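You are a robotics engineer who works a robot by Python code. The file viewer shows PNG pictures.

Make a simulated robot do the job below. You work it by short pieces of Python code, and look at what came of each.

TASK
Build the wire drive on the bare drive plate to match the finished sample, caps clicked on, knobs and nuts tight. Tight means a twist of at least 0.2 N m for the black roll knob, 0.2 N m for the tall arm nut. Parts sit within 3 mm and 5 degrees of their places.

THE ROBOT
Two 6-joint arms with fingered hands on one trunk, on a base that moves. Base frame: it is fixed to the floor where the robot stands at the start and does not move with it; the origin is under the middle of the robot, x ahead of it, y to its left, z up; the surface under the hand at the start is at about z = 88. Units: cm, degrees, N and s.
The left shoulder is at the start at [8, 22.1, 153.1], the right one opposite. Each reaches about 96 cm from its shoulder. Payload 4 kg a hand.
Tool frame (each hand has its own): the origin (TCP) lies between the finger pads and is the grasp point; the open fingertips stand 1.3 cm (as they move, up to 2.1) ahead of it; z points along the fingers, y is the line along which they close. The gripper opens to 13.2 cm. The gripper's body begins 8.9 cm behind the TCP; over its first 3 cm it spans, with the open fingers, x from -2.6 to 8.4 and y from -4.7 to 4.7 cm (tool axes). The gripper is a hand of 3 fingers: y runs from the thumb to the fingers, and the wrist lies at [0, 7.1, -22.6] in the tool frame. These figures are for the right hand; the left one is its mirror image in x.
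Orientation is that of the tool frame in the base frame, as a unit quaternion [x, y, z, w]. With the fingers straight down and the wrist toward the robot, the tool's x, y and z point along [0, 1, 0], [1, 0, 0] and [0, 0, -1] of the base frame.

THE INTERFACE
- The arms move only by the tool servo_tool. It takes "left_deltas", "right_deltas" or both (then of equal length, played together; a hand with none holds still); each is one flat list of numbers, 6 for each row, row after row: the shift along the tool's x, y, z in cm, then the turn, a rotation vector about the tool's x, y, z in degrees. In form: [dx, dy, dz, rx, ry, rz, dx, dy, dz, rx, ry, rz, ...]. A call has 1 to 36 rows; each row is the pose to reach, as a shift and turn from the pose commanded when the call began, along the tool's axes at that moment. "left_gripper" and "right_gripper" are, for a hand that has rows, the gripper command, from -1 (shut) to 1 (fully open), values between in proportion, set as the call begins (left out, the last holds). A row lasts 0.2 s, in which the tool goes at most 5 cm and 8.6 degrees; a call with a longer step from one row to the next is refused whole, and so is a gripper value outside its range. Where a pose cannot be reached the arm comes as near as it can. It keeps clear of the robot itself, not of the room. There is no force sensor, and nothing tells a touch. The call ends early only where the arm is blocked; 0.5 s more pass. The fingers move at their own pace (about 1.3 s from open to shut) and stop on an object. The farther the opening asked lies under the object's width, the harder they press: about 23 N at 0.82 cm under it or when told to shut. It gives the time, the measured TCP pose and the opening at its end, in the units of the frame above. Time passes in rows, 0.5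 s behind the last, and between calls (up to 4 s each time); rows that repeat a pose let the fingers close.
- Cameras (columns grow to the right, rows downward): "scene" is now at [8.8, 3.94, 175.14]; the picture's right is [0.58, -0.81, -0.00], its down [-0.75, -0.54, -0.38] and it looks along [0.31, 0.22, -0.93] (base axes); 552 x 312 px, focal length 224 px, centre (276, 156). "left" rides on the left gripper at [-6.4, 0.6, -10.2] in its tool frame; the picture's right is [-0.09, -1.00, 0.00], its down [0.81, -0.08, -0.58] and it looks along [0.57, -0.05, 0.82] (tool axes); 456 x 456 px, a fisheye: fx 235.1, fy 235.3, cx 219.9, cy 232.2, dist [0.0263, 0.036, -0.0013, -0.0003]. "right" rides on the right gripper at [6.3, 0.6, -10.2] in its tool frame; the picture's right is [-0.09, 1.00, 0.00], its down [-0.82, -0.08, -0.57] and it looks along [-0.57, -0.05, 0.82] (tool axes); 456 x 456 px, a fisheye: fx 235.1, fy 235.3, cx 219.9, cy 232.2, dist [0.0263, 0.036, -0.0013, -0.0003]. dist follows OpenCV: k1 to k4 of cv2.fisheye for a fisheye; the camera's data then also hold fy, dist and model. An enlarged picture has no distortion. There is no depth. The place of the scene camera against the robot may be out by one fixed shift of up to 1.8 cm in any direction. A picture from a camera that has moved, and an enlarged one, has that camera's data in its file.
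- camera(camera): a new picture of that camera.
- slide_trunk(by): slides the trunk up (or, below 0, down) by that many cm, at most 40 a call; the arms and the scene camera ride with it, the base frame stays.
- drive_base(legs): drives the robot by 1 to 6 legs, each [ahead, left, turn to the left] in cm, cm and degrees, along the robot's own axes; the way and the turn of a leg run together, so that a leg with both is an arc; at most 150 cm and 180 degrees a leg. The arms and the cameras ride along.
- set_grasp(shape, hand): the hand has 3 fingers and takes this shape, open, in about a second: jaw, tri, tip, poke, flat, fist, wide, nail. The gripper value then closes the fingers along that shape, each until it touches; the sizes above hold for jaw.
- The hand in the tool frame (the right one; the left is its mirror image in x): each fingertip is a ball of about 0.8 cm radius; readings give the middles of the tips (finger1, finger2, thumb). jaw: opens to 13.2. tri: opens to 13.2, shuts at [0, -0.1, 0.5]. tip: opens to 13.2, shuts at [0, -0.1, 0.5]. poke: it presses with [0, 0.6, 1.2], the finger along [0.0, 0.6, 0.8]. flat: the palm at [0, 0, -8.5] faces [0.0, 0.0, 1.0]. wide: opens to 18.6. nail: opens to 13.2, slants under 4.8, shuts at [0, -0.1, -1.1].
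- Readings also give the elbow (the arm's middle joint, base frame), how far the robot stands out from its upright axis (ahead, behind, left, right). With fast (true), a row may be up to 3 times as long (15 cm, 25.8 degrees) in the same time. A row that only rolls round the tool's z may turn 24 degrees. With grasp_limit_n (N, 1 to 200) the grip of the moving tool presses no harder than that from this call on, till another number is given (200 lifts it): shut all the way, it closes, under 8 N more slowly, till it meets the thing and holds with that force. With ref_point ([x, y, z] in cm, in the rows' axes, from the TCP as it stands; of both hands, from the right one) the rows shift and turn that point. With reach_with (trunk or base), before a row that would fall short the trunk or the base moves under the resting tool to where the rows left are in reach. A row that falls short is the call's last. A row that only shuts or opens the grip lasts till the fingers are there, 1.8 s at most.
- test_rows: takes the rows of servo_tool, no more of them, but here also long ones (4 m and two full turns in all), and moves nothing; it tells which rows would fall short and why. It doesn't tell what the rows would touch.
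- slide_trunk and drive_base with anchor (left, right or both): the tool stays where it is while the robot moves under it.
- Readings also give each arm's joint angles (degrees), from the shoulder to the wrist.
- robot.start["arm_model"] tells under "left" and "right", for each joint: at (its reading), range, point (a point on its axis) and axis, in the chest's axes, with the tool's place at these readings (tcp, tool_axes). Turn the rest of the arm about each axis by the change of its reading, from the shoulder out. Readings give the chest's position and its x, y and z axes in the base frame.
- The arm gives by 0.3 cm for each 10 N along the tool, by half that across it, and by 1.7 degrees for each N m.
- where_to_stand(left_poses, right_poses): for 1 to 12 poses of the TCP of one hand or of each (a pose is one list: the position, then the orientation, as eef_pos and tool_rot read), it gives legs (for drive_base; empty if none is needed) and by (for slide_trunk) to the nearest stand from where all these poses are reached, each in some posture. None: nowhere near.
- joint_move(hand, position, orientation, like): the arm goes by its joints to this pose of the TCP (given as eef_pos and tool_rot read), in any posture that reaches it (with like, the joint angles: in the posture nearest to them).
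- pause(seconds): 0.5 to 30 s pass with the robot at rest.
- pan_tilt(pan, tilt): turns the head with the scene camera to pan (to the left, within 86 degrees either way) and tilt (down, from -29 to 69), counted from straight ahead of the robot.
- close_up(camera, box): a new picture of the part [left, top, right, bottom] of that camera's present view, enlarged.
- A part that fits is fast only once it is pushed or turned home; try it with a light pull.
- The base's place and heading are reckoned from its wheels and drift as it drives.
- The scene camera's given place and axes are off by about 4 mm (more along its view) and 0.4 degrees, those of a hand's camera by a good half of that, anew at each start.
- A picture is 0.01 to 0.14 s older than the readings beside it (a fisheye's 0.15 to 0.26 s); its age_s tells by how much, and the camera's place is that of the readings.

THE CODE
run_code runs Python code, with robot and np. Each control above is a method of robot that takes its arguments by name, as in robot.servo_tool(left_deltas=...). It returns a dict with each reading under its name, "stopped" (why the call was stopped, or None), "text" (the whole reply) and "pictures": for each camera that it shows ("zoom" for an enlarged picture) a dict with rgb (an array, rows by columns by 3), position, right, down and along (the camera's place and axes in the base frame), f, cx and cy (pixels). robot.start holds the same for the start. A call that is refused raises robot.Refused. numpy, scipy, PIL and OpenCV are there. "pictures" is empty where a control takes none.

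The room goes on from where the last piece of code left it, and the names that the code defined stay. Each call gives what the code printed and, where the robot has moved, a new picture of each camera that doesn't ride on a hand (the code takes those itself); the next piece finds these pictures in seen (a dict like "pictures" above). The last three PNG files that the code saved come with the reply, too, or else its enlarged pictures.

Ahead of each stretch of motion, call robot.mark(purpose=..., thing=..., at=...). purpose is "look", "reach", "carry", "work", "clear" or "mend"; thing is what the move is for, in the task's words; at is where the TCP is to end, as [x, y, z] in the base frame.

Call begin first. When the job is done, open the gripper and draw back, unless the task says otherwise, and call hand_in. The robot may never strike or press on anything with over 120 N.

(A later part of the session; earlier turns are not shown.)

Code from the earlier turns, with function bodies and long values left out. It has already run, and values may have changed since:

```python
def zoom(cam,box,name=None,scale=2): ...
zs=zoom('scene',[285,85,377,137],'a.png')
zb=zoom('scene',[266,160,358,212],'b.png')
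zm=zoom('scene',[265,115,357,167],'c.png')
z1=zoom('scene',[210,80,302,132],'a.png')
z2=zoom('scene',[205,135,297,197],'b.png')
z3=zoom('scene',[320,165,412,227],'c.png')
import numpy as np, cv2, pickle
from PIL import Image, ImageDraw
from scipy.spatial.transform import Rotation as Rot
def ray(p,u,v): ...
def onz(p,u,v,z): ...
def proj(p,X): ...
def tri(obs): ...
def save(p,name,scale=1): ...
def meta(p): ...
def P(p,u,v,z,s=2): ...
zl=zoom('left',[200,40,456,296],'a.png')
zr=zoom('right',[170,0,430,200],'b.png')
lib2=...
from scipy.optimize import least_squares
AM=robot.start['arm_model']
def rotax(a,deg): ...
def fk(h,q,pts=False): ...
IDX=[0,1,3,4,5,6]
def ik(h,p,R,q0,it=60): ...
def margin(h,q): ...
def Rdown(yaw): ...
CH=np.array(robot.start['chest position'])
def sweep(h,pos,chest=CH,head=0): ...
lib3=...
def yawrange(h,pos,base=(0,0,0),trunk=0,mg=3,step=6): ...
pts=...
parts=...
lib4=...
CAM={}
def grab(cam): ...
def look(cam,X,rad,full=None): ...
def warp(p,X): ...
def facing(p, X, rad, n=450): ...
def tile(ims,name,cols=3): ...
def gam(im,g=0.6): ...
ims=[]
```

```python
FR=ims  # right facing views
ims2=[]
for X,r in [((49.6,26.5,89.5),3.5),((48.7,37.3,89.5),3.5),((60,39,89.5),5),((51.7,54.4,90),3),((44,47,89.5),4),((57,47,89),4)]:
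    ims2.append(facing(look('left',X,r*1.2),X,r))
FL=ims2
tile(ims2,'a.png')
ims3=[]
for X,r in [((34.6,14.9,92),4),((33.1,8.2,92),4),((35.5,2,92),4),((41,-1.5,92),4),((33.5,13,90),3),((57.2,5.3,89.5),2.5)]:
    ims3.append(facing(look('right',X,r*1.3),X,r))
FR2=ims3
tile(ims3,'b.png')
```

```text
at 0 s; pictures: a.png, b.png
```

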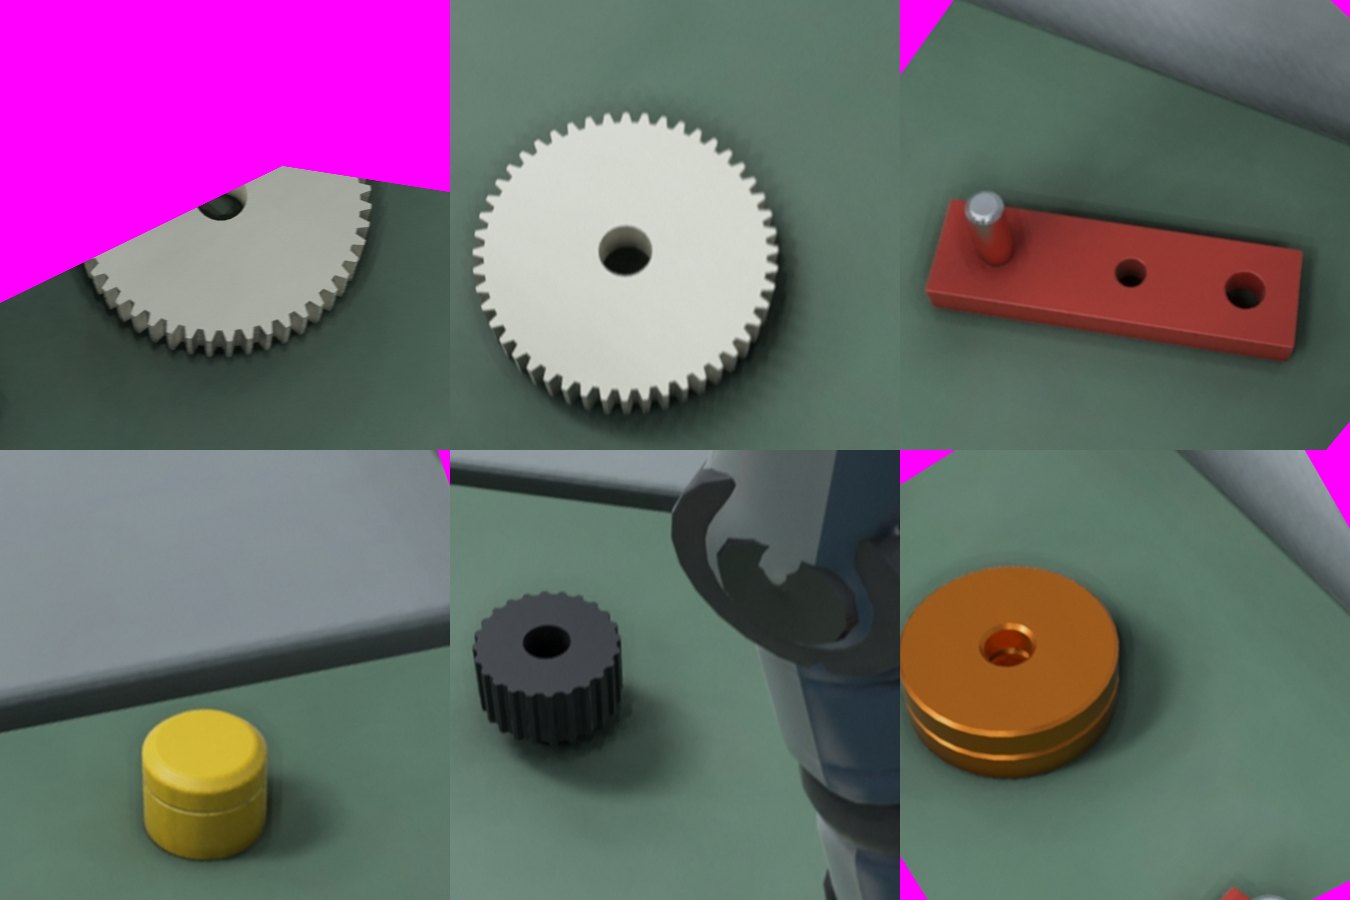

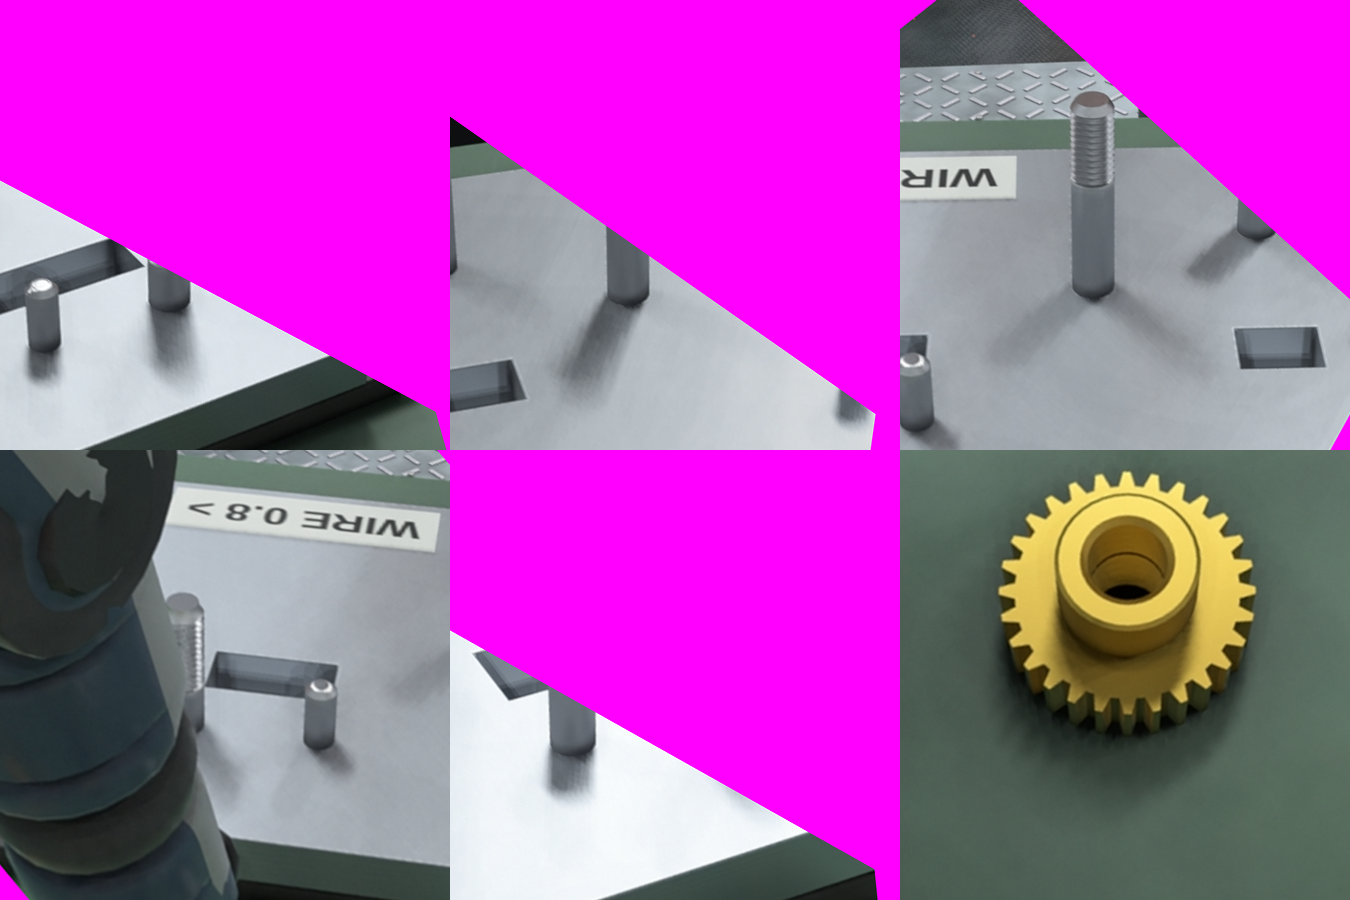

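```python
def s2(u,v): return ((u+.5)/2-.5,(v+.5)/2-.5)
OBS={
'nutA':[(zm,*s2(511,210)),(FR[0],162,215)],
'knobA':[(zm,*s2(726,291)),(FR[1],116,134)],
'prollA':[(zm,*s2(567,450)),(FR[2],135,154)],
'blueA':[(zm,*s2(236,383)),(FR[3],128,181)],
'orangeA':[(zm,*s2(903,592)),(FR[4],215,114)],
'rollRtop':[(zb,*s2(677,324)),(FR2[2],192,99)],
'rollRbase':[(zb,*s2(654,354)),(FR2[2],193,286)],
'piniontop':[(zb,*s2(555,364)),(FR[5],168,117)],
'pinRtop':[(zb,*s2(774,254)),(FR2[3],321,234)],
'pinLtop':[(zb,*s2(387,163)),(FR2[0],42,285)],
'studRtop':[(zb,*s2(866,261)),(FR2[3],183,151)],
'slotC_nl':[(zb,*s2(539,284)),(FR2[2],417,327)],
'slotC_fr':[(zb,*s2(589,259)),(FR2[2],339,368)],
'slotR_nl':[(zb,*s2(754,335)),(FR2[3],338,215)],
'slotR_nr':[(zb,*s2(831,352)),(FR2[3],216,202)],
'gearB':[(z1,*s2(686,488)),(FL[1],175,250)],
'gearA':[(zm,*s2(284,200)),(FL[0],222,197)],
'armA_h1':[(z1,*s2(826,257)),(FL[2],230,273)],
'armA_h2':[(z1,*s2(894,256)),(FL[2],345,290)],
'armA_pin':[(z1,*s2(744,223)),(FL[2],84,205)],
'capA':[(z1,*s2(372,194)),(FL[3],204,291)],
}
def scn(p,x):
    q=dict(p);R=Rot.from_rotvec(x[3:6]).as_matrix()
    q['position']=p['position']+x[:3]
    for k in('right','down','along'): q[k]=R@p[k]
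    return q
def res(x,pr=False):
    r=list(x[:3]/1.2*0.03)+list(x[3:]/0.006*0.03)
    for n,o in OBS.items():
        X,e=tri([(scn(o[0][0],x),*o[0][1:]),o[1]])
        d1=ray(scn(o[0][0],x),*o[0][1:]);d2=ray(*o[1]);nn=np.cross(d1,d2);nn/=np.linalg.norm(nn)
        e=nn@(o[0][0]['position']+x[:3]-o[1][0]['position'])
        r.append(e)
        if pr: print(n,X,round(e,3))
    return r
s=least_squares(res,np.zeros(6));print(s.x[:3],np.degrees(s.x[3:]));res(s.x,True);SC=s.x
```

```text
[-0.8  -0.36  0.57] [-0.37  0.11 -0.06]
nutA [52.21 18.33 91.26] 0.009
knobA [54.41 10.62 90.31] -0.017
prollA [46.26 12.01 89.69] -0.008
blueA [41.71 22.79 89.64] 0.018
orangeA [48.43 -0.05 89.75] 0.01
rollRtop [34.73  1.12 93.99] -0.007
rollRbase [34.76  1.1  89.97] -0.021
piniontop [31.8   3.52 92.83] 0.012
pinRtop [39.45 -0.35 91.26] 0.049
pinLtop [34.76 11.58 91.18] -0.023
studRtop [40.39 -2.77 92.76] 0.03
slotC_nl [34.58  5.39 89.93] -0.056
slotC_fr [36.26  4.45 89.95] 0.059
slotR_nl [37.19 -1.22 89.96] -0.018
slotR_nr [38.15 -3.54 89.97] -0.028
gearB [48.17 36.7  88.52] 0.013
gearA [49.16 25.78 88.54] -0.022
armA_h1 [59.57 38.36 88.55] 0.005
armA_h2 [61.21 36.3  88.43] 0.01
armA_pin [57.76 40.94 90.67] -0.017
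capA [51.44 54.2  88.98] 0.007
at 0 s; pictures: none, as the robot has not moved
```

```python
def SZ(p): return scn(p,SC)
for n,(a,b) in dict(capR=((633,277),(379,321)),knobR_stud=((606,389),(172,466)),pinR=((711,301),(389,500)),capP=((494,426),(56,339)),screw_br=((812,567),(199,714))).items():
    print(n,*tri([(SZ(zs),*s2(*a)),(zr,*s2(*b))]))
print('s_tr corner',onz(zr,*s2(530,634),97))
print('screw tl',*tri([(SZ(zs),*s2(193,144)),(zl,*s2(53,238))]))
print('screw bl',*tri([(SZ(zs),*s2(133,422)),(zl,*s2(487,33))]))
def hd(a,b): d=b-a;return np.degrees(np.arctan2(d[1],d[0]))%360
Z2=SZ(z2);Z3=SZ(z3)
print('armB',hd(P(Z2,610,98,89),P(Z2,668,201,89)),hd(P(Z2,620,220,89),P(Z2,668,196,89)),P(Z2,625,180,89))
print('green',[P(Z3,*uv,91.2) for uv in[(533,452),(560,460),(543,535),(515,530)]])
tile([gam(facing(look('scene',X,r),X,r),.7) for X,r in [((17.6,39.4,90),3),((36.6,-15.7,90),3),((34.1,31.2,89),4)]],'a.png')
z=zoom('scene',[280,60,400,140],'b.png')
```

```text
capR [64.77 13.11 98.8 ] [0.06 0.06]
knobR_stud [61.48 11.79 97.21] [0. 0.]
pinR [67.11 10.67 96.54] [0.01 0.01]
capP [59.03 14.36 95.67] [0.03 0.03]
screw_br [63.69  2.86 90.83] [0.03 0.03]
s_tr corner [71.97  7.12 97.  ]
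screw tl [62.96 29.14 95.4 ] [0.01 0.01]
screw bl [55.   25.91 90.15] [0. 0.]
armB 244.02413208994676 334.19052176252654 [33.29 30.38 89.  ]
green [array([ 37.18, -16.03,  91.2 ]), array([ 37.5 , -16.97,  91.2 ]), array([ 34.73, -17.69,  91.2 ]), array([ 34.3 , -16.78,  91.2 ])]
at 0 s; pictures: a.png, b.png
```

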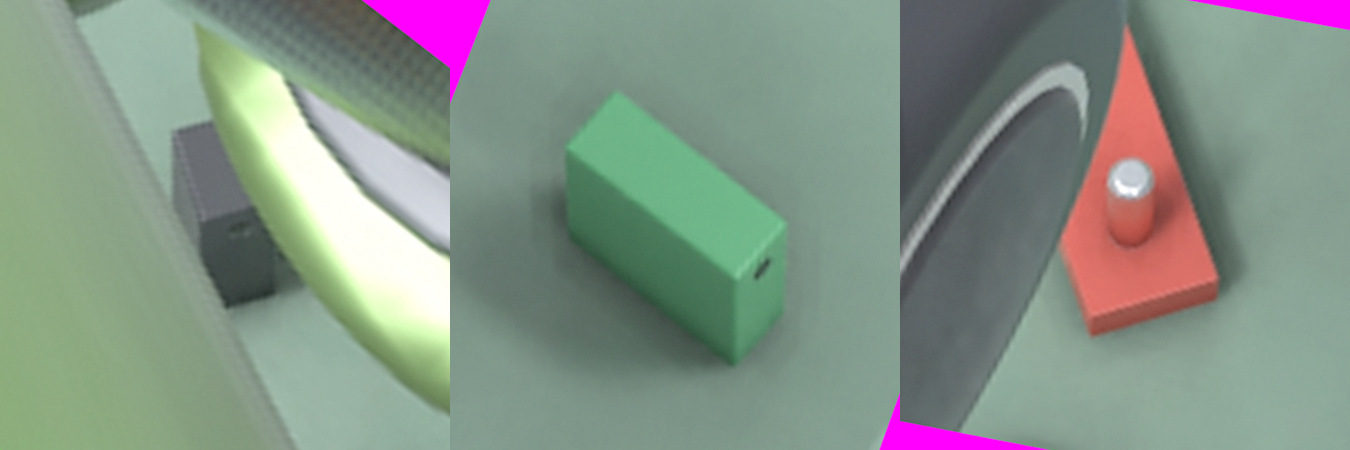

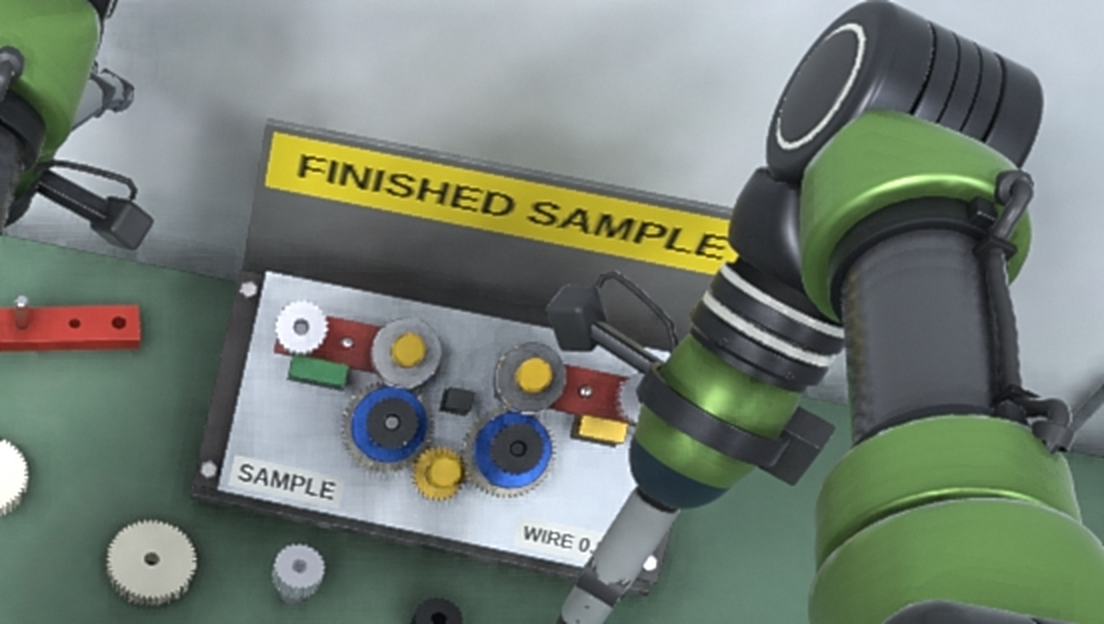

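```python
lib5=r'''
ST={}      # last readings
CMD={}     # my record of the commanded pose
LOG=[]
def toolpose_from_cam(h,p):
    # tool pose with the finer digits of the camera data
    return None
def upd(r):
    for k,v in r.items():
        if k not in('pictures','text'): ST[k]=v
    LOG.append({k:v for k,v in r.items() if k not in('pictures','text')})
def meas(h): return np.array(ST[h+'_eef_pos'],float),Rot.from_quat(ST[h+'_tool_rot']).as_matrix()
def joints(h): return np.array(ST[h+'_joint angles'],float)
def chest(): return np.array(ST['chest position'],float)+np.array([0,0,-.55])
def yawof(R): return np.degrees(np.arctan2(R[1,1],R[0,1]))%360
def rows_of(h,poses):
    p0,R0=CMD[h];out=[]
    for p,R in poses:
        out+=list(R0.T@(np.asarray(p)-p0))+list(np.degrees(Rot.from_matrix(R0.T@R).as_rotvec()))
    return [round(float(v),4) for v in out]
def ang(Ra,Rb): return np.degrees(np.linalg.norm(Rot.from_matrix(Ra.T@Rb).as_rotvec()))
def slerp(Ra,Rb,t): return Ra@Rot.from_rotvec(t*Rot.from_matrix(Ra.T@Rb).as_rotvec()).as_matrix()
def resample(dense,vmax=4.,wmax=8.,n=None,ease=True):
    s=[0]
    for (pa,Ra),(pb,Rb) in zip(dense[:-1],dense[1:]):
        s.append(s[-1]+max(np.linalg.norm(pb-pa)/vmax,ang(Ra,Rb)/wmax,1e-9))
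    s=np.array(s);L=s[-1]
    if n is None: n=int(np.ceil(L))+(2 if ease and L>1.5 else 0)
    n=max(n,1)
    w=np.ones(n)
    if ease and n>=4:
        w[0]=.5;w[-1]=.35;w[-2]=.75
    tt=np.cumsum(w)/w.sum()*L
    out=[]
    for t in tt:
        i=min(max(np.searchsorted(s,t-1e-12),1),len(s)-1);f=np.clip((t-s[i-1])/(s[i]-s[i-1]),0,1)
        out.append((dense[i-1][0]*(1-f)+dense[i][0]*f,slerp(dense[i-1][1],dense[i][1],f)))
    return out
def line(a,b,m=20): return [(a[0]+(b[0]-a[0])*t,slerp(a[1],b[1],t)) for t in np.linspace(0,1,m+1)]
def ikw(h,pose,q0): return ik(h,pose[0]-chest(),pose[1],q0)
def ikb(h,pose,br=None):
    # solution in the usual posture (J6<0); J7 wrapped
    p=pose[0]-chest();sh=np.array(AM[h]['point'][1]);az=np.degrees(np.arctan2(p[1]-sh[1],p[0]-sh[0]))
    rel=(yawof(pose[1])-az)%360-180
    j7=rel-180*np.sign(rel) if h=='left' else -(rel-180*np.sign(rel))*-1
    best=None
    for j in(-120,120,-60,60):
        q,ok=ik(h,p,pose[1],[az*(1 if h=='left' else -1),20,0,70,0,-70,j])
        q=(q+180)%360-180
        if ok and q[5]<0 and q[3]>0 and abs(q[4])<100: return q
    return None
def jpath(h,a,b,qa,qb,pts=None,m=60):
    # orientation from a joint blend, position along a curve through pts
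    P_=np.array([a[0]]+list(pts or [])+[b[0]],float)
    from scipy.special import comb
    n=len(P_)-1;out=[]
    Ra=fk(h,qa)[1];Rb=fk(h,qb)[1];Ea=a[1]@Ra.T;Eb=b[1]@Rb.T
    for t in np.linspace(0,1,m+1):
        R=slerp(Ea,Eb,t)@fk(h,qa+(qb-qa)*t)[1]
        out.append((sum(comb(n,i)*t**i*(1-t)**(n-i)*P_[i] for i in range(n+1)),R))
    return out
def check(h,poses,q0=None,verbose=False):
    q=joints(h) if q0 is None else q0;mm=999;Q=[]
    for ps in poses:
        q,ok=ikw(h,ps,q);m=margin(h,q) if ok else -99;mm=min(mm,m);Q.append(q)
        if verbose: print(ps[0],round(yawof(ps[1])),'tilt',round(np.degrees(np.arccos(np.clip(-ps[1][2,2],-1,1)))),np.round(q),round(m))
    return mm,Q
def gval(w): return float(np.clip(w/13.2*2-1,-1,1))
def test(**kw):
    r=robot.test_rows(**{h+'_deltas':rows_of(h,p) for h,p in kw.items()});print(r['text'])
def status(h):
    p,R=meas(h);c=CMD[h]
    print(h,'t',ST['clock'],'pos',p,'yaw %.1f'%yawof(R),'err',p-c[0],'rot err',np.degrees(Rot.from_matrix(R@c[1].T).as_rotvec()),'w',ST[h+'_width'],'q',np.round(joints(h)).astype(int).tolist(),'chest z',ST['chest position'][2])
def go(left=None,right=None,lg=None,rg=None,quiet=False,**kw):
    H={h:list(p) for h,p in(('left',left),('right',right)) if p is not None}
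    n=max(len(p) for p in H.values())
    for h in H: H[h]+= [H[h][-1]]*(n-len(H[h]))
    for i in range(0,n,36):
        a=dict(kw)
        for h,p in H.items(): a[h+'_deltas']=rows_of(h,p[i:i+36])
        if lg is not None: a['left_gripper']=lg
        if rg is not None: a['right_gripper']=rg
        r=robot.servo_tool(**a);upd(r)
        for h,p in H.items(): CMD[h]=p[i:i+36][-1]
        if r['stopped']:
            print('STOPPED',r['text']);break
    if not quiet:
        for h in H: status(h)
    return r
'''
open('lib5.py','w').write(lib5); exec(lib5)
upd(robot.start)
for h in('left','right'): CMD[h]=meas(h)
A=np.array
gA=A([59.57,38.36,0])+0.55*A([np.cos(np.radians(126.6)),np.sin(np.radians(126.6)),0]);print(gA)
bL=(gA+A([0,0,95.5]),Rdown(216.6));qL=ikb('left',bL);print(qL)
dL=jpath('left',CMD['left'],bL,joints('left'),qL,[A([56,41,101])])
pL=resample(dL);print(len(pL));check('left',pL,verbose=True)
bR=(A([35.9,-16.9,98]),Rdown(106));qR=ikb('right',bR);print(qR)
dR=jpath('right',CMD['right'],bR,joints('right'),qR,[A([54,-6,102]),A([40,-15,102])])
pR=resample(dR,n=len(pL));check('right',pR,verbose=True)
test(left=pL,right=pR)
```

```text
[59.24 38.8   0.  ]
[  15.32   13.94    0.     83.47  -15.52  -60.49 -155.59]
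21
[ 57.23  40.25 100.05] 354 tilt 29 [  18.   15.    0.   91.  -14. -114.  -23.] 1
[ 57.12  40.31 100.12] 346 tilt 30 [  19.   14.    0.   92.  -14. -111.  -32.] 4
[ 57.03  40.36 100.15] 339 tilt 31 [  21.   13.    0.   93.  -14. -109.  -40.] 6
[ 56.97  40.4  100.15] 331 tilt 31 [  22.   13.    0.   93.  -14. -106.  -48.] 9
[ 56.94  40.42 100.12] 323 tilt 32 [  23.   13.    0.   93.  -14. -103.  -57.] 12
[ 56.92  40.42 100.05] 315 tilt 32 [  24.   13.    0.   93.  -14. -101.  -64.] 14
[56.93 40.4  99.95] 307 tilt 32 [ 24.  13.   0.  93. -13. -98. -72.] 17
[56.97 40.38 99.81] 299 tilt 32 [ 25.  13.   0.  92. -13. -95. -80.] 20
[57.03 40.33 99.64] 291 tilt 31 [ 25.  13.   0.  91. -13. -92. -87.] 23
[57.11 40.27 99.44] 284 tilt 30 [ 25.  14.   0.  91. -12. -89. -94.] 26
[57.21 40.2  99.2 ] 276 tilt 28 [  25.   14.    0.   90.  -12.  -86. -101.] 29
[57.34 40.11 98.93] 269 tilt 27 [  24.   14.    0.   89.  -12.  -84. -108.] 31
[57.49 40.   98.62] 262 tilt 25 [  24.   15.    0.   88.  -12.  -81. -114.] 34
[57.67 39.88 98.29] 255 tilt 22 [  23.   15.    0.   87.  -12.  -78. -121.] 37
[57.87 39.74 97.91] 249 tilt 19 [  22.   15.    0.   87.  -12.  -75. -127.] 40
[58.09 39.59 97.51] 242 tilt 16 [  21.   15.    0.   86.  -12.  -73. -133.] 39
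[58.33 39.42 97.07] 236 tilt 12 [  20.   15.    0.   85.  -13.  -70. -139.] 33
[58.6  39.24 96.6 ] 230 tilt 9 [  18.   15.    0.   85.  -13.  -67. -144.] 28
[58.89 39.04 96.09] 223 tilt 5 [  17.   14.    0.   84.  -14.  -64. -150.] 22
[59.13 38.88 95.69] 219 tilt 1 [  16.   14.    0.   84.  -15.  -62. -154.] 18
[59.24 38.8  95.5 ] 217 tilt 0 [  15.   14.    0.   83.  -16.  -60. -156.] 16
[ -24.8   -14.3     0.    119.07  -41.62 -107.01  -93.16]
[59.    3.32 98.8 ] 2 tilt 1 [ -24.   45.    0.   38.   16. -119.   24.] -4
[58.11  1.9  99.25] 7 tilt 4 [ -23.   38.    0.   52.   13. -124.   19.] -9
[57.12  0.48 99.65] 12 tilt 7 [ -22.   33.    0.   62.   10. -128.   13.] -13
[ 56.03  -0.92 100.  ] 17 tilt 9 [ -22.   29.    0.   70.    7. -130.    6.] -15
[ 54.85  -2.29 100.31] 23 tilt 12 [ -21.   25.    0.   77.    3. -131.   -2.] -16
[ 53.6   -3.65 100.57] 28 tilt 13 [ -21.   21.    0.   83.   -1. -132.  -10.] -17
[ 52.29  -4.97 100.77] 34 tilt 15 [ -20.   18.    0.   89.   -4. -132.  -18.] -17
[ 50.93  -6.26 100.93] 39 tilt 16 [ -19.   14.    0.   94.   -8. -132.  -26.] -17
[ 49.53  -7.51 101.03] 45 tilt 17 [ -19.   11.    0.   98.  -12. -131.  -34.] -16
[ 48.11  -8.71 101.07] 51 tilt 17 [ -18.    8.    0.  102.  -15. -129.  -41.] -14
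[ 46.68  -9.87 101.06] 57 tilt 17 [ -18.    5.    0.  106.  -18. -128.  -49.] -13
[ 45.25 -10.96 100.99] 63 tilt 17 [ -17.    2.    0.  109.  -21. -126.  -55.] -11
[ 43.84 -12.   100.86] 69 tilt 16 [ -17.   -0.    0.  112.  -24. -123.  -62.] -8
[ 42.47 -12.96 100.66] 75 tilt 15 [ -18.   -3.    0.  115.  -27. -121.  -68.] -6
[ 41.14 -13.85 100.4 ] 80 tilt 13 [ -18.   -5.    0.  117.  -29. -118.  -73.] -3
[ 39.89 -14.65 100.08] 86 tilt 12 [ -19.   -8.    0.  118.  -31. -116.  -78.] -1
[ 38.73 -15.36  99.68] 91 tilt 9 [ -20.  -10.    0.  119.  -34. -113.  -83.] 2
[ 37.67 -15.98  99.22] 96 tilt 7 [ -21.  -12.    0.  120.  -36. -111.  -87.] 4
[ 36.75 -16.48  98.68] 101 tilt 4 [ -23.  -13.    0.  120.  -39. -109.  -90.] 6
[ 36.15 -16.78  98.23] 104 tilt 1 [ -24.  -14.    0.  119.  -41. -108.  -92.] 7
[ 35.9 -16.9  98. ] 106 tilt 0 [ -25.  -14.    0.  119.  -42. -107.  -93.] 8
right hand would fall short: row 1, 2, 3, 4, 5, 6, 7, 8, 9, 10, 11, 12, 13, 14, 15, 16, 17, 18, 19, 20, 21 (row 1: joint 5 at its end (1 is at the shoulder); short by 0.9 cm and 3.0 degrees; another posture of the arm reaches the last pose; with reach_with the robot looks for a place from which the rows are in reach)
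left fingertips at the last pose, as now bent (base frame): [[52.6, 35.2, 95.1], [54.0, 33.3, 95.1], [65.3, 43.1, 95.2]]
right fingertips at the last pose, as now bent (base frame): [[32.5, -10.2, 97.6], [34.8, -9.5, 97.6], [37.7, -24.2, 97.7]]
at 0 s; pictures: scene
```

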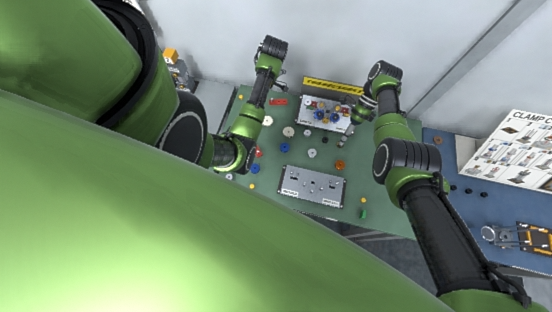

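```python
lib6=r'''
from scipy.special import comb
def bez(P_,t):
    n=len(P_)-1;return sum(comb(n,i)*t**i*(1-t)**(n-i)*np.asarray(P_[i],float) for i in range(n+1))
def wpath(h,a,b,qa,qb,pts=None,m=60,bump=0,delay=0.,early=0.):
    # wrist joints blended, the first three joints follow the position curve
    P_=[a[0]]+list(pts or [])+[b[0]];out=[];q=qa.copy()
    Ea=a[1]@fk(h,qa)[1].T;Eb=b[1]@fk(h,qb)[1].T
    for t in np.linspace(0,1,m+1):
        s=np.clip((t-delay)/(1-delay-early),0,1)
        q[4:]=qa[4:]+(qb[4:]-qa[4:])*s;q[5]+=bump*np.sin(np.pi*t)**.8
        p=bez(P_,t)
        for k in range(20):
            pp,RR,PP,AX=fk(h,q,True);e=p-chest()-pp
            if np.linalg.norm(e)<1e-4: break
            J=np.array([np.cross(AX[i],pp-PP[i]) for i in(0,1,3)]).T
            q[[0,1,3]]+=np.clip(np.degrees(np.linalg.solve(J.T@J+1e-2*np.eye(3),J.T@e)),-10,10)
        out.append((p,slerp(Ea,Eb,t)@fk(h,q)[1]))
    return out
def tips(h,pose,w=None):
    T=np.array(ST[h+'_fingertips']);return pose[0]+T@pose[1].T
'''
open('lib6.py','w').write(lib6); exec(lib6)
qa,ok=ikw('right',CMD['right'],joints('right'));print(qa)
dR=wpath('right',CMD['right'],bR,qa,qR,[A([55,-8,103]),A([40,-16,103])],bump=6,delay=.08)
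pR=resample(dR,n=21);check('right',pR,verbose=True)
print(max(ang(a[1],b[1]) for a,b in zip([CMD['right']]+pR,pR)))
for ps in pR[:6]: print(tips('right',ps).tolist().__repr__()[:0],np.round(tips('right',ps),1).tolist())
test(left=pL,right=pR)
```

```text
[ -24.07   50.4     0.     27.6    16.86 -114.82   26.09]
[59.04  3.13 98.89] 359 tilt 3 [ -23.   54.    0.   20.   17. -114.   26.] 1
[57.84  0.66 99.72] 359 tilt 9 [ -22.   55.    0.   19.   17. -119.   26.] -4
[ 56.54  -1.45 100.36] 4 tilt 12 [ -20.   49.    0.   30.   14. -129.   20.] -14
[ 55.11  -3.38 100.86] 11 tilt 14 [ -19.   45.    0.   38.   11. -136.   13.] -21
[ 53.62  -5.13 101.25] 17 tilt 16 [ -18.   41.    0.   44.    6. -142.    3.] -27
[ 52.1   -6.7  101.52] 23 tilt 19 [ -18.   39.    0.   49.    1. -146.   -7.] -31
[ 50.58  -8.12 101.7 ] 30 tilt 22 [ -17.   36.    0.   53.   -6. -149.  -19.] -34
[ 49.07  -9.4  101.8 ] 37 tilt 25 [ -16.   34.    0.   56.  -13. -151.  -31.] -36
[ 47.6  -10.56 101.82] 43 tilt 29 [ -16.   32.    0.   58.  -20. -152.  -43.] -37
[ 46.16 -11.6  101.77] 50 tilt 32 [ -15.   30.    0.   59.  -27. -152.  -55.] -37
[ 44.79 -12.54 101.65] 56 tilt 36 [ -15.   29.    0.   60.  -33. -151.  -67.] -36
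[ 43.47 -13.37 101.47] 63 tilt 40 [ -15.   28.    0.   60.  -39. -150.  -77.] -35
[ 42.23 -14.1  101.23] 69 tilt 44 [ -16.   26.    0.   60.  -43. -148.  -86.] -33
[ 41.06 -14.74 100.93] 76 tilt 48 [ -16.   26.    0.   59.  -47. -146.  -94.] -31
[ 39.98 -15.3  100.59] 82 tilt 51 [ -17.   25.    0.   58.  -50. -144. -101.] -29
[ 38.99 -15.77 100.19] 88 tilt 55 [ -18.   24.    0.   57.  -52. -142. -107.] -27
[ 38.09 -16.16  99.74] 94 tilt 59 [ -19.   24.    0.   55.  -54. -139. -112.] -24
[ 37.28 -16.48  99.24] 100 tilt 63 [ -21.   23.    0.   53.  -55. -137. -117.] -22
[ 36.57 -16.72  98.69] 106 tilt 67 [ -23.   23.    0.   50.  -56. -134. -121.] -19
[ 36.1  -16.85  98.23] 110 tilt 70 [ -24.   23.    0.   48.  -57. -132. -123.] -17
[ 35.9 -16.9  98. ] 112 tilt 71 [ -25.   23.    0.   46.  -57. -131. -124.] -16
6.644724744276688
 [[66.4, 4.2, 98.0], [66.4, 1.8, 98.1], [51.6, 3.2, 98.9]]
 [[65.1, 1.6, 98.2], [65.1, -0.8, 98.3], [50.4, 0.8, 100.4]]
 [[63.6, 0.2, 98.4], [63.8, -2.1, 98.5], [49.2, -2.0, 101.4]]
 [[61.9, -0.9, 98.7], [62.3, -3.3, 98.7], [47.9, -4.7, 102.2]]
 [[60.0, -1.9, 98.8], [60.6, -4.2, 98.7], [46.7, -7.2, 102.9]]
 [[58.0, -2.8, 99.0], [58.9, -5.0, 98.7], [45.5, -9.5, 103.4]]
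right hand would fall short: row 3, 4, 5, 6, 7, 8, 9, 10, 11, 12, 13, 14, 15, 16, 17, 18, 19, 20, 21 (row 3: joint 3 at its end (1 is at the shoulder); short by 1.9 cm and 4.0 degrees; the last pose is in reach with the trunk moved by -60.0 cm; with reach_with the robot looks for a place from which the rows are in reach)
left fingertips at the last pose, as now bent (base frame): [[52.6, 35.2, 95.1], [54.0, 33.3, 95.1], [65.3, 43.1, 95.2]]
right fingertips at the last pose, as now bent (base frame): [[32.1, -10.4, 98.0], [32.9, -10.4, 95.7], [38.1, -24.0, 99.1]]
at 0 s; pictures: scene
```

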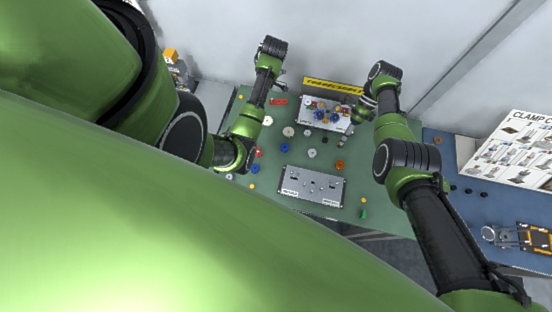

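```python
lib6=r'''
from scipy.special import comb
def bez(P_,t):
    n=len(P_)-1;return sum(comb(n,i)*t**i*(1-t)**(n-i)*np.asarray(P_[i],float) for i in range(n+1))
def Rt(yaw,tilt=0): return Rdown(yaw)@rotax([1,0,0],-tilt)
def ypath(a,pb,yb,dy=None,pts=None,tilt=0,m=60,delay=0.,early=0.,shape=None,Rb=None):
    # from pose a to position pb with yaw yb (turning by dy), along a Bezier curve; a tilt on the way eases the wrist
    ya=yawof(a[1]);E=Rdown(ya).T@a[1]
    F=np.eye(3) if Rb is None else Rdown(yb).T@Rb
    if dy is None: dy=(yb-ya+180)%360-180
    else: dy=dy+((yb-ya-dy+180)%360-180)
    P_=[a[0]]+list(pts or [])+[pb];out=[]
    for t in np.linspace(0,1,m+1):
        s=np.clip((t-delay)/(1-delay-early),0,1)
        b=np.sin(np.pi*t) if shape is None else np.interp(t,*shape)
        out.append((bez(P_,t),Rt(ya+dy*s,tilt*b)@slerp(E,F,s)))
    return out
def tips(h,pose):
    T=np.array(ST[h+'_fingertips']);return pose[0]+T@pose[1].T
def maxstep(h,ps):
    a=[CMD[h]]+list(ps)
    return round(max(np.linalg.norm(x[0]-y[0]) for x,y in zip(a,ps)),2),round(max(ang(x[1],y[1]) for x,y in zip(a,ps)),2)
'''
open('lib6.py','w').write(lib6); exec(lib6)
dR=ypath(CMD['right'],bR[0],106,pts=[A([55,-8,103]),A([40,-16,103])],tilt=24,delay=.08,shape=([0,.1,.25,.5,.75,1],[0,.45,.85,1,.7,0]))
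pR=resample(dR,n=21);check('right',pR,verbose=True);print(maxstep('right',pR),maxstep('left',pL))
for ps in pR[:6]: print(np.round(tips('right',ps),1).tolist())
test(left=pL,right=pR)
```

```text
[58.99  3.   98.94] 0 tilt 3 [ -24.   43.    0.   44.   16. -120.   28.] -5
[58.04  1.03 99.61] 1 tilt 9 [ -23.   33.    0.   62.   14. -124.   28.] -9
[ 57.17  -0.47 100.07] 6 tilt 13 [ -23.   28.    0.   71.   10. -126.   21.] -11
[ 56.15  -2.01 100.51] 11 tilt 16 [ -23.   24.    0.   79.    6. -127.   14.] -12
[ 55.03  -3.48 100.89] 17 tilt 19 [ -22.   19.    0.   87.    2. -127.    6.] -12
[ 53.75  -4.98 101.22] 23 tilt 21 [ -20.   16.    0.   93.   -1. -128.   -3.] -13
[ 52.31  -6.5  101.49] 29 tilt 21 [ -19.   12.    0.   97.   -4. -128.  -12.] -13
[ 50.8   -7.92 101.68] 35 tilt 22 [ -18.    9.    0.  102.   -7. -128.  -21.] -13
[ 49.26  -9.25 101.79] 42 tilt 23 [ -16.    6.    0.  106.   -9. -127.  -30.] -12
[ 47.7  -10.49 101.82] 48 tilt 24 [ -14.    3.    0.  109.  -11. -126.  -39.] -11
[ 46.16 -11.6  101.77] 54 tilt 23 [ -13.    2.    0.  111.  -14. -126.  -47.] -11
[ 44.65 -12.62 101.63] 60 tilt 21 [ -13.   -0.    0.  113.  -17. -125.  -56.] -10
[ 43.18 -13.54 101.42] 66 tilt 20 [ -13.   -2.    0.  115.  -20. -124.  -63.] -9
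[ 41.77 -14.36 101.12] 72 tilt 18 [ -13.   -4.    0.  116.  -23. -122.  -70.] -7
[ 40.47 -15.05 100.75] 78 tilt 16 [ -13.   -6.    0.  117.  -25. -120.  -76.] -5
[ 39.36 -15.6  100.35] 84 tilt 13 [ -15.   -7.    0.  118.  -29. -118.  -81.] -3
[ 38.34 -16.06  99.88] 89 tilt 10 [ -17.   -9.    0.  119.  -32. -116.  -85.] -1
[ 37.42 -16.42  99.34] 95 tilt 7 [ -19.  -10.    0.  119.  -36. -114.  -89.] 1
[ 36.63 -16.7   98.74] 100 tilt 3 [ -22.  -12.    0.  119.  -39. -111.  -91.] 4
[ 36.11 -16.85  98.24] 104 tilt 1 [ -24.  -14.    0.  119.  -41. -108.  -93.] 7
[ 35.9 -16.9  98. ] 106 tilt 0 [ -25.  -14.    0.  119.  -42. -107.  -93.] 8
(np.float64(2.28), np.float64(6.3)) (np.float64(0.62), np.float64(7.58))
[[66.4, 4.2, 98.9], [66.4, 1.8, 98.9], [51.6, 3.0, 98.1]]
[[65.4, 2.3, 100.3], [65.4, -0.1, 100.4], [50.8, 0.9, 98.0]]
[[64.4, 1.4, 101.3], [64.6, -0.9, 101.3], [50.1, -1.2, 98.0]]
[[63.0, 0.6, 102.1], [63.5, -1.8, 102.1], [49.2, -3.4, 98.1]]
[[61.6, -0.3, 102.9], [62.2, -2.6, 102.9], [48.4, -5.5, 98.1]]
[[59.8, -1.2, 103.4], [60.7, -3.4, 103.4], [47.5, -7.6, 98.2]]
right hand would fall short: row 1, 2, 3, 4, 5, 6, 7, 8, 9, 10, 11, 12, 13, 14, 15, 16, 17, 18, 19, 20, 21 (row 1: joint 5 at its end (1 is at the shoulder); short by 1.2 cm and 3.0 degrees; another posture of the arm reaches the last pose; with reach_with the robot looks for a place from which the rows are in reach)
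left fingertips at the last pose, as now bent (base frame): [[52.6, 35.2, 95.1], [54.0, 33.3, 95.1], [65.3, 43.1, 95.2]]
right fingertips at the last pose, as now bent (base frame): [[32.5, -10.2, 97.6], [34.8, -9.5, 97.6], [37.7, -24.2, 97.7]]
at 0 s; pictures: scene
```

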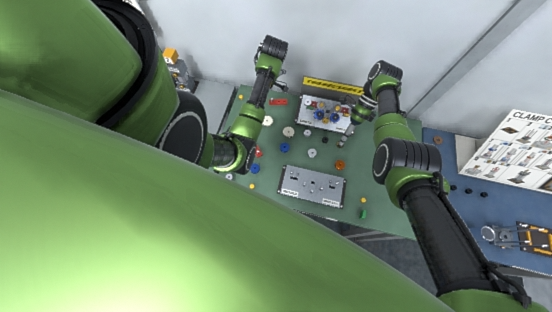

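```python
lib7=r'''
def qpath(h,a,b,qa,qb,bump=None,m=60):
    out=[];ch=chest()
    pa,Ra=fk(h,qa);pb,Rb=fk(h,qb);Ea=a[1]@Ra.T;Eb=b[1]@Rb.T;oa=a[0]-pa;ob=b[0]-pb
    for t in np.linspace(0,1,m+1):
        q=qa+(qb-qa)*t
        if bump is not None: q=q+np.asarray(bump)*np.sin(np.pi*t)
        p,R=fk(h,q);out.append((p+oa*(1-t)+ob*t,slerp(Ea,Eb,t)@R))
    return out
'''
open('lib7.py','w').write(lib7); exec(lib7)
dR=qpath('right',CMD['right'],bR,qa,qR,bump=[6,4,0,6,0,3,0])
pR=resample(dR,n=21);check('right',pR,verbose=True);print(maxstep('right',pR))
for ps in pR[:12]: print(np.round(tips('right',ps),1).tolist())
test(left=pL,right=pR)
```

```text
[60.27  3.78 98.43] 2 tilt 2 [ -24.   49.    0.   30.   15. -114.   23.] 1
[61.87  3.18 98.31] 6 tilt 7 [ -23.   47.    0.   36.   13. -114.   17.] 1
[63.26  2.48 98.37] 10 tilt 12 [ -22.   44.    0.   41.   10. -113.   12.] 2
[64.36  1.7  98.56] 15 tilt 16 [ -21.   41.    0.   47.    7. -112.    5.] 3
[65.13  0.84 98.83] 20 tilt 20 [ -20.   38.    0.   52.    4. -111.   -1.] 4
[65.49 -0.08 99.12] 25 tilt 23 [ -20.   35.    0.   58.    1. -110.   -7.] 5
[65.41 -1.04 99.38] 32 tilt 26 [ -19.   32.    0.   63.   -3. -110.  -13.] 5
[64.86 -2.02 99.55] 38 tilt 28 [ -19.   29.    0.   69.   -6. -109.  -20.] 6
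[63.84 -3.   99.6 ] 46 tilt 29 [ -18.   26.    0.   74.   -9. -108.  -27.] 7
[62.37 -3.99 99.51] 53 tilt 29 [ -18.   22.    0.   79.  -12. -108.  -33.] 7
[60.49 -4.99 99.29] 60 tilt 28 [ -19.   19.    0.   84.  -15. -108.  -40.] 7
[58.28 -6.01 98.96] 66 tilt 27 [ -19.   15.    0.   89.  -19. -107.  -46.] 8
[55.8  -7.07 98.57] 72 tilt 25 [ -19.   11.    0.   93.  -22. -107.  -53.] 8
[53.11 -8.19 98.16] 78 tilt 22 [ -20.    8.    0.   97.  -25. -107.  -59.] 8
[50.28 -9.4  97.8 ] 83 tilt 19 [ -21.    4.    0.  101.  -28. -107.  -65.] 8
[ 47.38 -10.7   97.52] 88 tilt 16 [ -21.    0.    0.  105.  -31. -107.  -71.] 8
[ 44.5  -12.07  97.37] 93 tilt 12 [ -22.   -4.    0.  109.  -33. -107.  -76.] 8
[ 41.66 -13.53  97.38] 97 tilt 8 [ -23.   -7.    0.  112.  -36. -107.  -82.] 8
[ 38.88 -15.09  97.56] 101 tilt 4 [ -24.  -11.    0.  116.  -39. -107.  -87.] 8
[ 36.84 -16.31  97.83] 105 tilt 1 [ -24.  -13.    0.  118.  -41. -107.  -91.] 8
[ 35.9 -16.9  98. ] 106 tilt 0 [ -25.  -14.    0.  119.  -42. -107.  -93.] 8
(np.float64(3.19), np.float64(6.39))
[[67.7, 5.2, 98.3], [67.7, 2.8, 98.2], [52.9, 3.5, 97.7]]
[[69.1, 5.1, 98.8], [69.4, 2.7, 98.7], [54.6, 2.4, 97.0]]
[[70.3, 4.9, 99.5], [70.7, 2.6, 99.3], [56.2, 1.2, 96.5]]
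[[71.1, 4.7, 100.2], [71.7, 2.4, 100.0], [57.5, -0.1, 96.2]]
[[71.4, 4.3, 101.0], [72.2, 2.1, 100.8], [58.7, -1.4, 95.9]]
[[71.3, 4.0, 101.7], [72.3, 1.8, 101.6], [59.5, -2.9, 95.8]]
[[70.6, 3.5, 102.2], [71.9, 1.5, 102.2], [59.9, -4.4, 95.8]]
[[69.5, 3.1, 102.6], [70.9, 1.2, 102.6], [59.9, -6.0, 95.7]]
[[67.8, 2.6, 102.7], [69.4, 0.9, 102.8], [59.4, -7.6, 95.7]]
[[65.6, 2.1, 102.5], [67.4, 0.5, 102.8], [58.6, -9.1, 95.7]]
[[63.1, 1.5, 102.1], [65.0, 0.2, 102.4], [57.3, -10.6, 95.6]]
[[60.1, 0.8, 101.4], [62.2, -0.3, 101.9], [55.7, -12.1, 95.5]]
every row is in reach
left fingertips at the last pose, as now bent (base frame): [[52.6, 35.2, 95.1], [54.0, 33.3, 95.1], [65.3, 43.1, 95.2]]
right fingertips at the last pose, as now bent (base frame): [[32.5, -10.2, 97.6], [34.8, -9.5, 97.6], [37.7, -24.2, 97.7]]
at 0 s; pictures: scene
```

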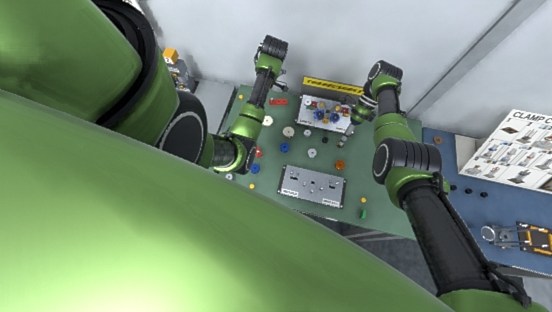

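```python
lib7=r'''
def qpath(h,a,b,qa,qb,bump=None,m=60,skew=1.):
    out=[];ch=chest()
    pa,Ra=fk(h,qa);pb,Rb=fk(h,qb);Ea=a[1]@Ra.T;Eb=b[1]@Rb.T;oa=a[0]-pa;ob=b[0]-pb
    for t in np.linspace(0,1,m+1):
        q=qa+(qb-qa)*t
        if bump is not None: q=q+np.asarray(bump)*np.sin(np.pi*t**skew)
        p,R=fk(h,q);out.append((p+oa*(1-t)+ob*t,slerp(Ea,Eb,t)@R))
    return out
VIEWS=[]
def snap(*cams):
    for c in cams: grab(c)
'''
open('lib7.py','w').write(lib7); exec(lib7)
dR=qpath('right',CMD['right'],bR,qa,qR,bump=[9,1.5,0,6,0,2,0],skew=.55,m=200)
pR=resample(dR,n=21);mm,_=check('right',pR);print(mm,maxstep('right',pR))
for ps in pR: print(ps[0],np.round(tips('right',ps),1).tolist())
test(left=pL,right=pR)
```

```text
0.4677517126821584 (np.float64(3.29), np.float64(6.59))
[60.72  3.18 99.03] [[68.2, 4.2, 98.8], [68.1, 1.8, 98.8], [53.3, 3.3, 98.4]]
[63.33  1.26 99.65] [[70.8, 2.3, 99.9], [70.7, -0.1, 99.8], [56.0, 1.4, 98.6]]
[65.62 -0.89 99.82] [[73.0, 0.4, 100.8], [73.0, -1.9, 100.6], [58.4, -1.0, 98.1]]
[66.77 -2.54 99.59] [[73.9, -0.7, 101.2], [74.1, -3.0, 101.0], [59.7, -3.2, 97.3]]
[66.98 -3.67 99.17] [[73.8, -1.1, 101.2], [74.2, -3.5, 101.0], [60.2, -5.0, 96.4]]
[66.54 -4.46 98.65] [[72.9, -1.3, 101.0], [73.6, -3.5, 100.9], [60.1, -6.4, 95.5]]
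[65.6  -5.03 98.08] [[71.5, -1.1, 100.7], [72.5, -3.3, 100.6], [59.5, -7.7, 94.7]]
[64.27 -5.47 97.5 ] [[69.6, -0.9, 100.2], [70.8, -3.0, 100.2], [58.6, -8.9, 94.0]]
[62.64 -5.86 96.94] [[67.4, -0.7, 99.6], [68.8, -2.6, 99.7], [57.5, -9.9, 93.4]]
[60.76 -6.25 96.42] [[64.9, -0.5, 99.0], [66.5, -2.2, 99.2], [56.1, -10.9, 93.0]]
[58.68 -6.68 95.96] [[62.1, -0.5, 98.4], [63.9, -2.0, 98.6], [54.7, -12.0, 92.6]]
[56.44 -7.21 95.58] [[59.1, -0.6, 97.8], [61.1, -1.9, 98.1], [53.0, -13.0, 92.4]]
[54.08 -7.84 95.3 ] [[56.0, -0.9, 97.3], [58.1, -2.0, 97.6], [51.3, -14.1, 92.4]]
[51.61 -8.62 95.14] [[52.8, -1.4, 96.8], [55.0, -2.2, 97.2], [49.5, -15.2, 92.5]]
[49.08 -9.54 95.13] [[49.5, -2.2, 96.5], [51.8, -2.8, 96.8], [47.7, -16.5, 92.8]]
[ 46.5  -10.63  95.27] [[46.2, -3.2, 96.3], [48.5, -3.5, 96.6], [45.8, -17.8, 93.3]]
[ 43.9 -11.9  95.6] [[42.9, -4.5, 96.2], [45.2, -4.6, 96.5], [43.9, -19.2, 94.0]]
[ 41.29 -13.34  96.13] [[39.5, -6.0, 96.4], [41.9, -5.9, 96.6], [42.0, -20.6, 94.9]]
[ 38.7  -14.94  96.89] [[36.3, -7.8, 96.8], [38.6, -7.4, 96.9], [40.0, -22.2, 96.0]]
[ 36.78 -16.26  97.61] [[33.8, -9.3, 97.3], [36.2, -8.8, 97.3], [38.6, -23.5, 97.1]]
[ 35.9 -16.9  98. ] [[32.7, -10.1, 97.6], [35.0, -9.5, 97.6], [38.0, -24.0, 97.6]]
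every row is in reach
left fingertips at the last pose, as now bent (base frame): [[52.6, 35.2, 95.1], [54.0, 33.3, 95.1], [65.3, 43.1, 95.2]]
right fingertips at the last pose, as now bent (base frame): [[32.5, -10.2, 97.6], [34.8, -9.5, 97.6], [37.7, -24.2, 97.7]]
at 0 s; pictures: scene
```

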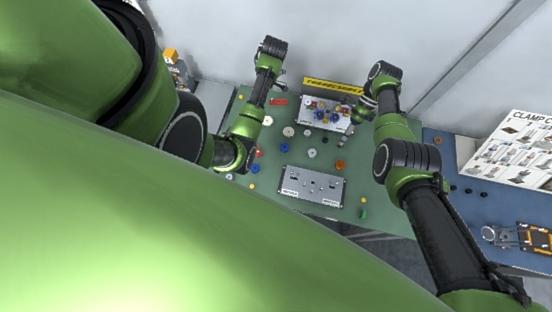

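```python
dR=qpath('right',CMD['right'],bR,qa,qR,bump=[10,3.5,0,7,0,2,0],skew=.6,m=200)
dR=[(p+A([0,0,1.2*np.sin(np.pi*(i/200)**1.5)]),R) for i,(p,R) in enumerate(dR)]
iR=135;iL=34
pR1=resample(dR[:iR+1],n=13);pL1=resample(dL[:iL+1],n=13)
print(check('right',resample(dR,n=21))[0],maxstep('right',pR1),maxstep('left',pL1),pR1[-1][0],yawof(pR1[-1][1]),min(p[2] for p,R in dR))
r=robot.test_rows(left_deltas=rows_of('left',pL1),right_deltas=rows_of('right',pR1));print(r['text'][:100])
if 'every row is in reach' in r['text']:
    robot.mark(purpose='reach',thing='red arm (left hand) and green guide (right hand)',at=[59.2,38.8,95.5])
    r=go(left=pL1,right=pR1,lg=gval(5),rg=gval(4));print(r['text'])
```

```text
0.42254790957380806 (np.float64(3.92), np.float64(7.84)) (np.float64(0.24), np.float64(7.24)) [53.38 -8.84 97.93] 71.52305183627487 97.14167314200702
every row is in reach
left fingertips at the last pose, as now bent (base frame): [[56.5, 32.8, 101.
left t 4.2 pos [57.39 39.99 99.16] yaw 272.1 err [ 0.11 -0.16  0.11] rot err [0.17 0.02 0.06] w 5.01 q [24, 14, 0, 90, -12, -85, -104] chest z 153.09
right t 4.2 pos [53.13 -8.88 98.01] yaw 71.4 err [-0.25 -0.04  0.08] rot err [ 0.14 -0.12 -0.19] w 3.97 q [-18, 8, 0, 96, -23, -110, -55] chest z 153.09
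clock: 4.2
left_eef_pos: [57.39, 39.99, 99.16]
left_tool_rot: [0.971, 0.045, 0.142, 0.189]
left_width: 5.01
left_shape: jaw
left_fingertips: [[-1.12, 3.37, 0.54], [1.22, 3.32, 0.62], [0.0, -3.47, 0.37]]
left_joint angles: [24.2, 13.8, 0.0, 89.9, -12.3, -84.7, -104.5]
left_elbow: [19.26, 27.2, 117.6]
right_eef_pos: [53.13, -8.88, 98.01]
right_tool_rot: [0.173, 0.967, 0.151, 0.109]
right_width: 3.97
right_shape: jaw
right_fingertips: [[1.22, 2.82, 0.43], [-1.13, 2.71, 0.46], [0.04, -2.97, 0.44]]
right_joint angles: [-18.5, 8.4, 0.0, 96.1, -22.8, -109.9, -54.9]
right_elbow: [16.57, -19.2, 116.77]
left joints allow a turn about the tool's z of: [60.0, -50.0]
right joints allow a turn about the tool's z of: [10.0, -110.0]
trunk travel left (down, up): [-78.4, 5.6]
robot x, y, heading: [-0.14, -0.19, 0.0]
stands out: [59.8, 29.0, 49.2, 31.0]
chest position: [0.35, 0.07, 153.09]
chest axes: [[1.0, 0.0, -0.0023], [0.0, 1.0, -0.0007], [0.0023, 0.0007, 1.0]]
head pan, tilt: [35.5, 67.7]
at 4 s; pictures: scene
```

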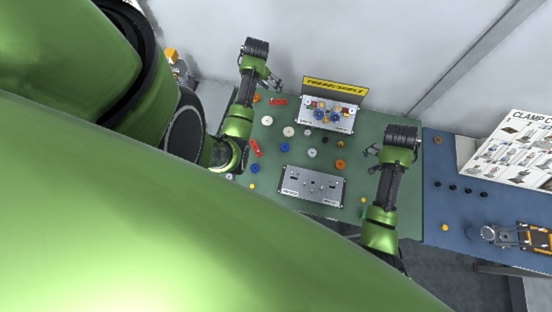

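```python
snap('left','right','scene');S1=dict(CAM)
for c in CAM: print(c,meta(CAM[c]))
r=robot.camera(camera='left');print(r['text'])
tile([CAM['left'],CAM['right']],'a.png')
zs1=zoom('scene',[285,88,377,140],'b.png')
zz=zoom('scene',[215,110,307,190],'c.png')
```

```text
scene {'position': array([  8.65,   3.88, 175.15]), 'right': array([ 0.58, -0.81, -0.  ]), 'down': array([-0.75, -0.54, -0.38]), 'along': array([ 0.31,  0.22, -0.93]), 'f': 224.5, 'cx': 276.0, 'cy': 156.0, 'age_s': 0.033}
left {'position': array([ 48.31,  42.06, 106.9 ]), 'right': array([-0.12,  0.91, -0.4 ]), 'down': array([0.61, 0.39, 0.69]), 'along': array([ 0.78, -0.16, -0.6 ]), 'f': 235.1, 'cx': 219.9, 'cy': 232.2, 'fy': 235.3, 'dist': array([ 0.03,  0.04, -0.  , -0.  ]), 'model': 'fisheye', 'age_s': 0.235}
right {'position': array([ 44.82,  -8.58, 106.6 ]), 'right': array([0.38, 0.86, 0.34]), 'down': array([ 0.57, -0.51,  0.64]), 'along': array([ 0.72, -0.05, -0.69]), 'f': 235.1, 'cx': 219.9, 'cy': 232.2, 'fy': 235.3, 'dist': array([ 0.03,  0.04, -0.  , -0.  ]), 'model': 'fisheye', 'age_s': 0.217}
taken
at 4 s; pictures: a.png, b.png, c.png
```

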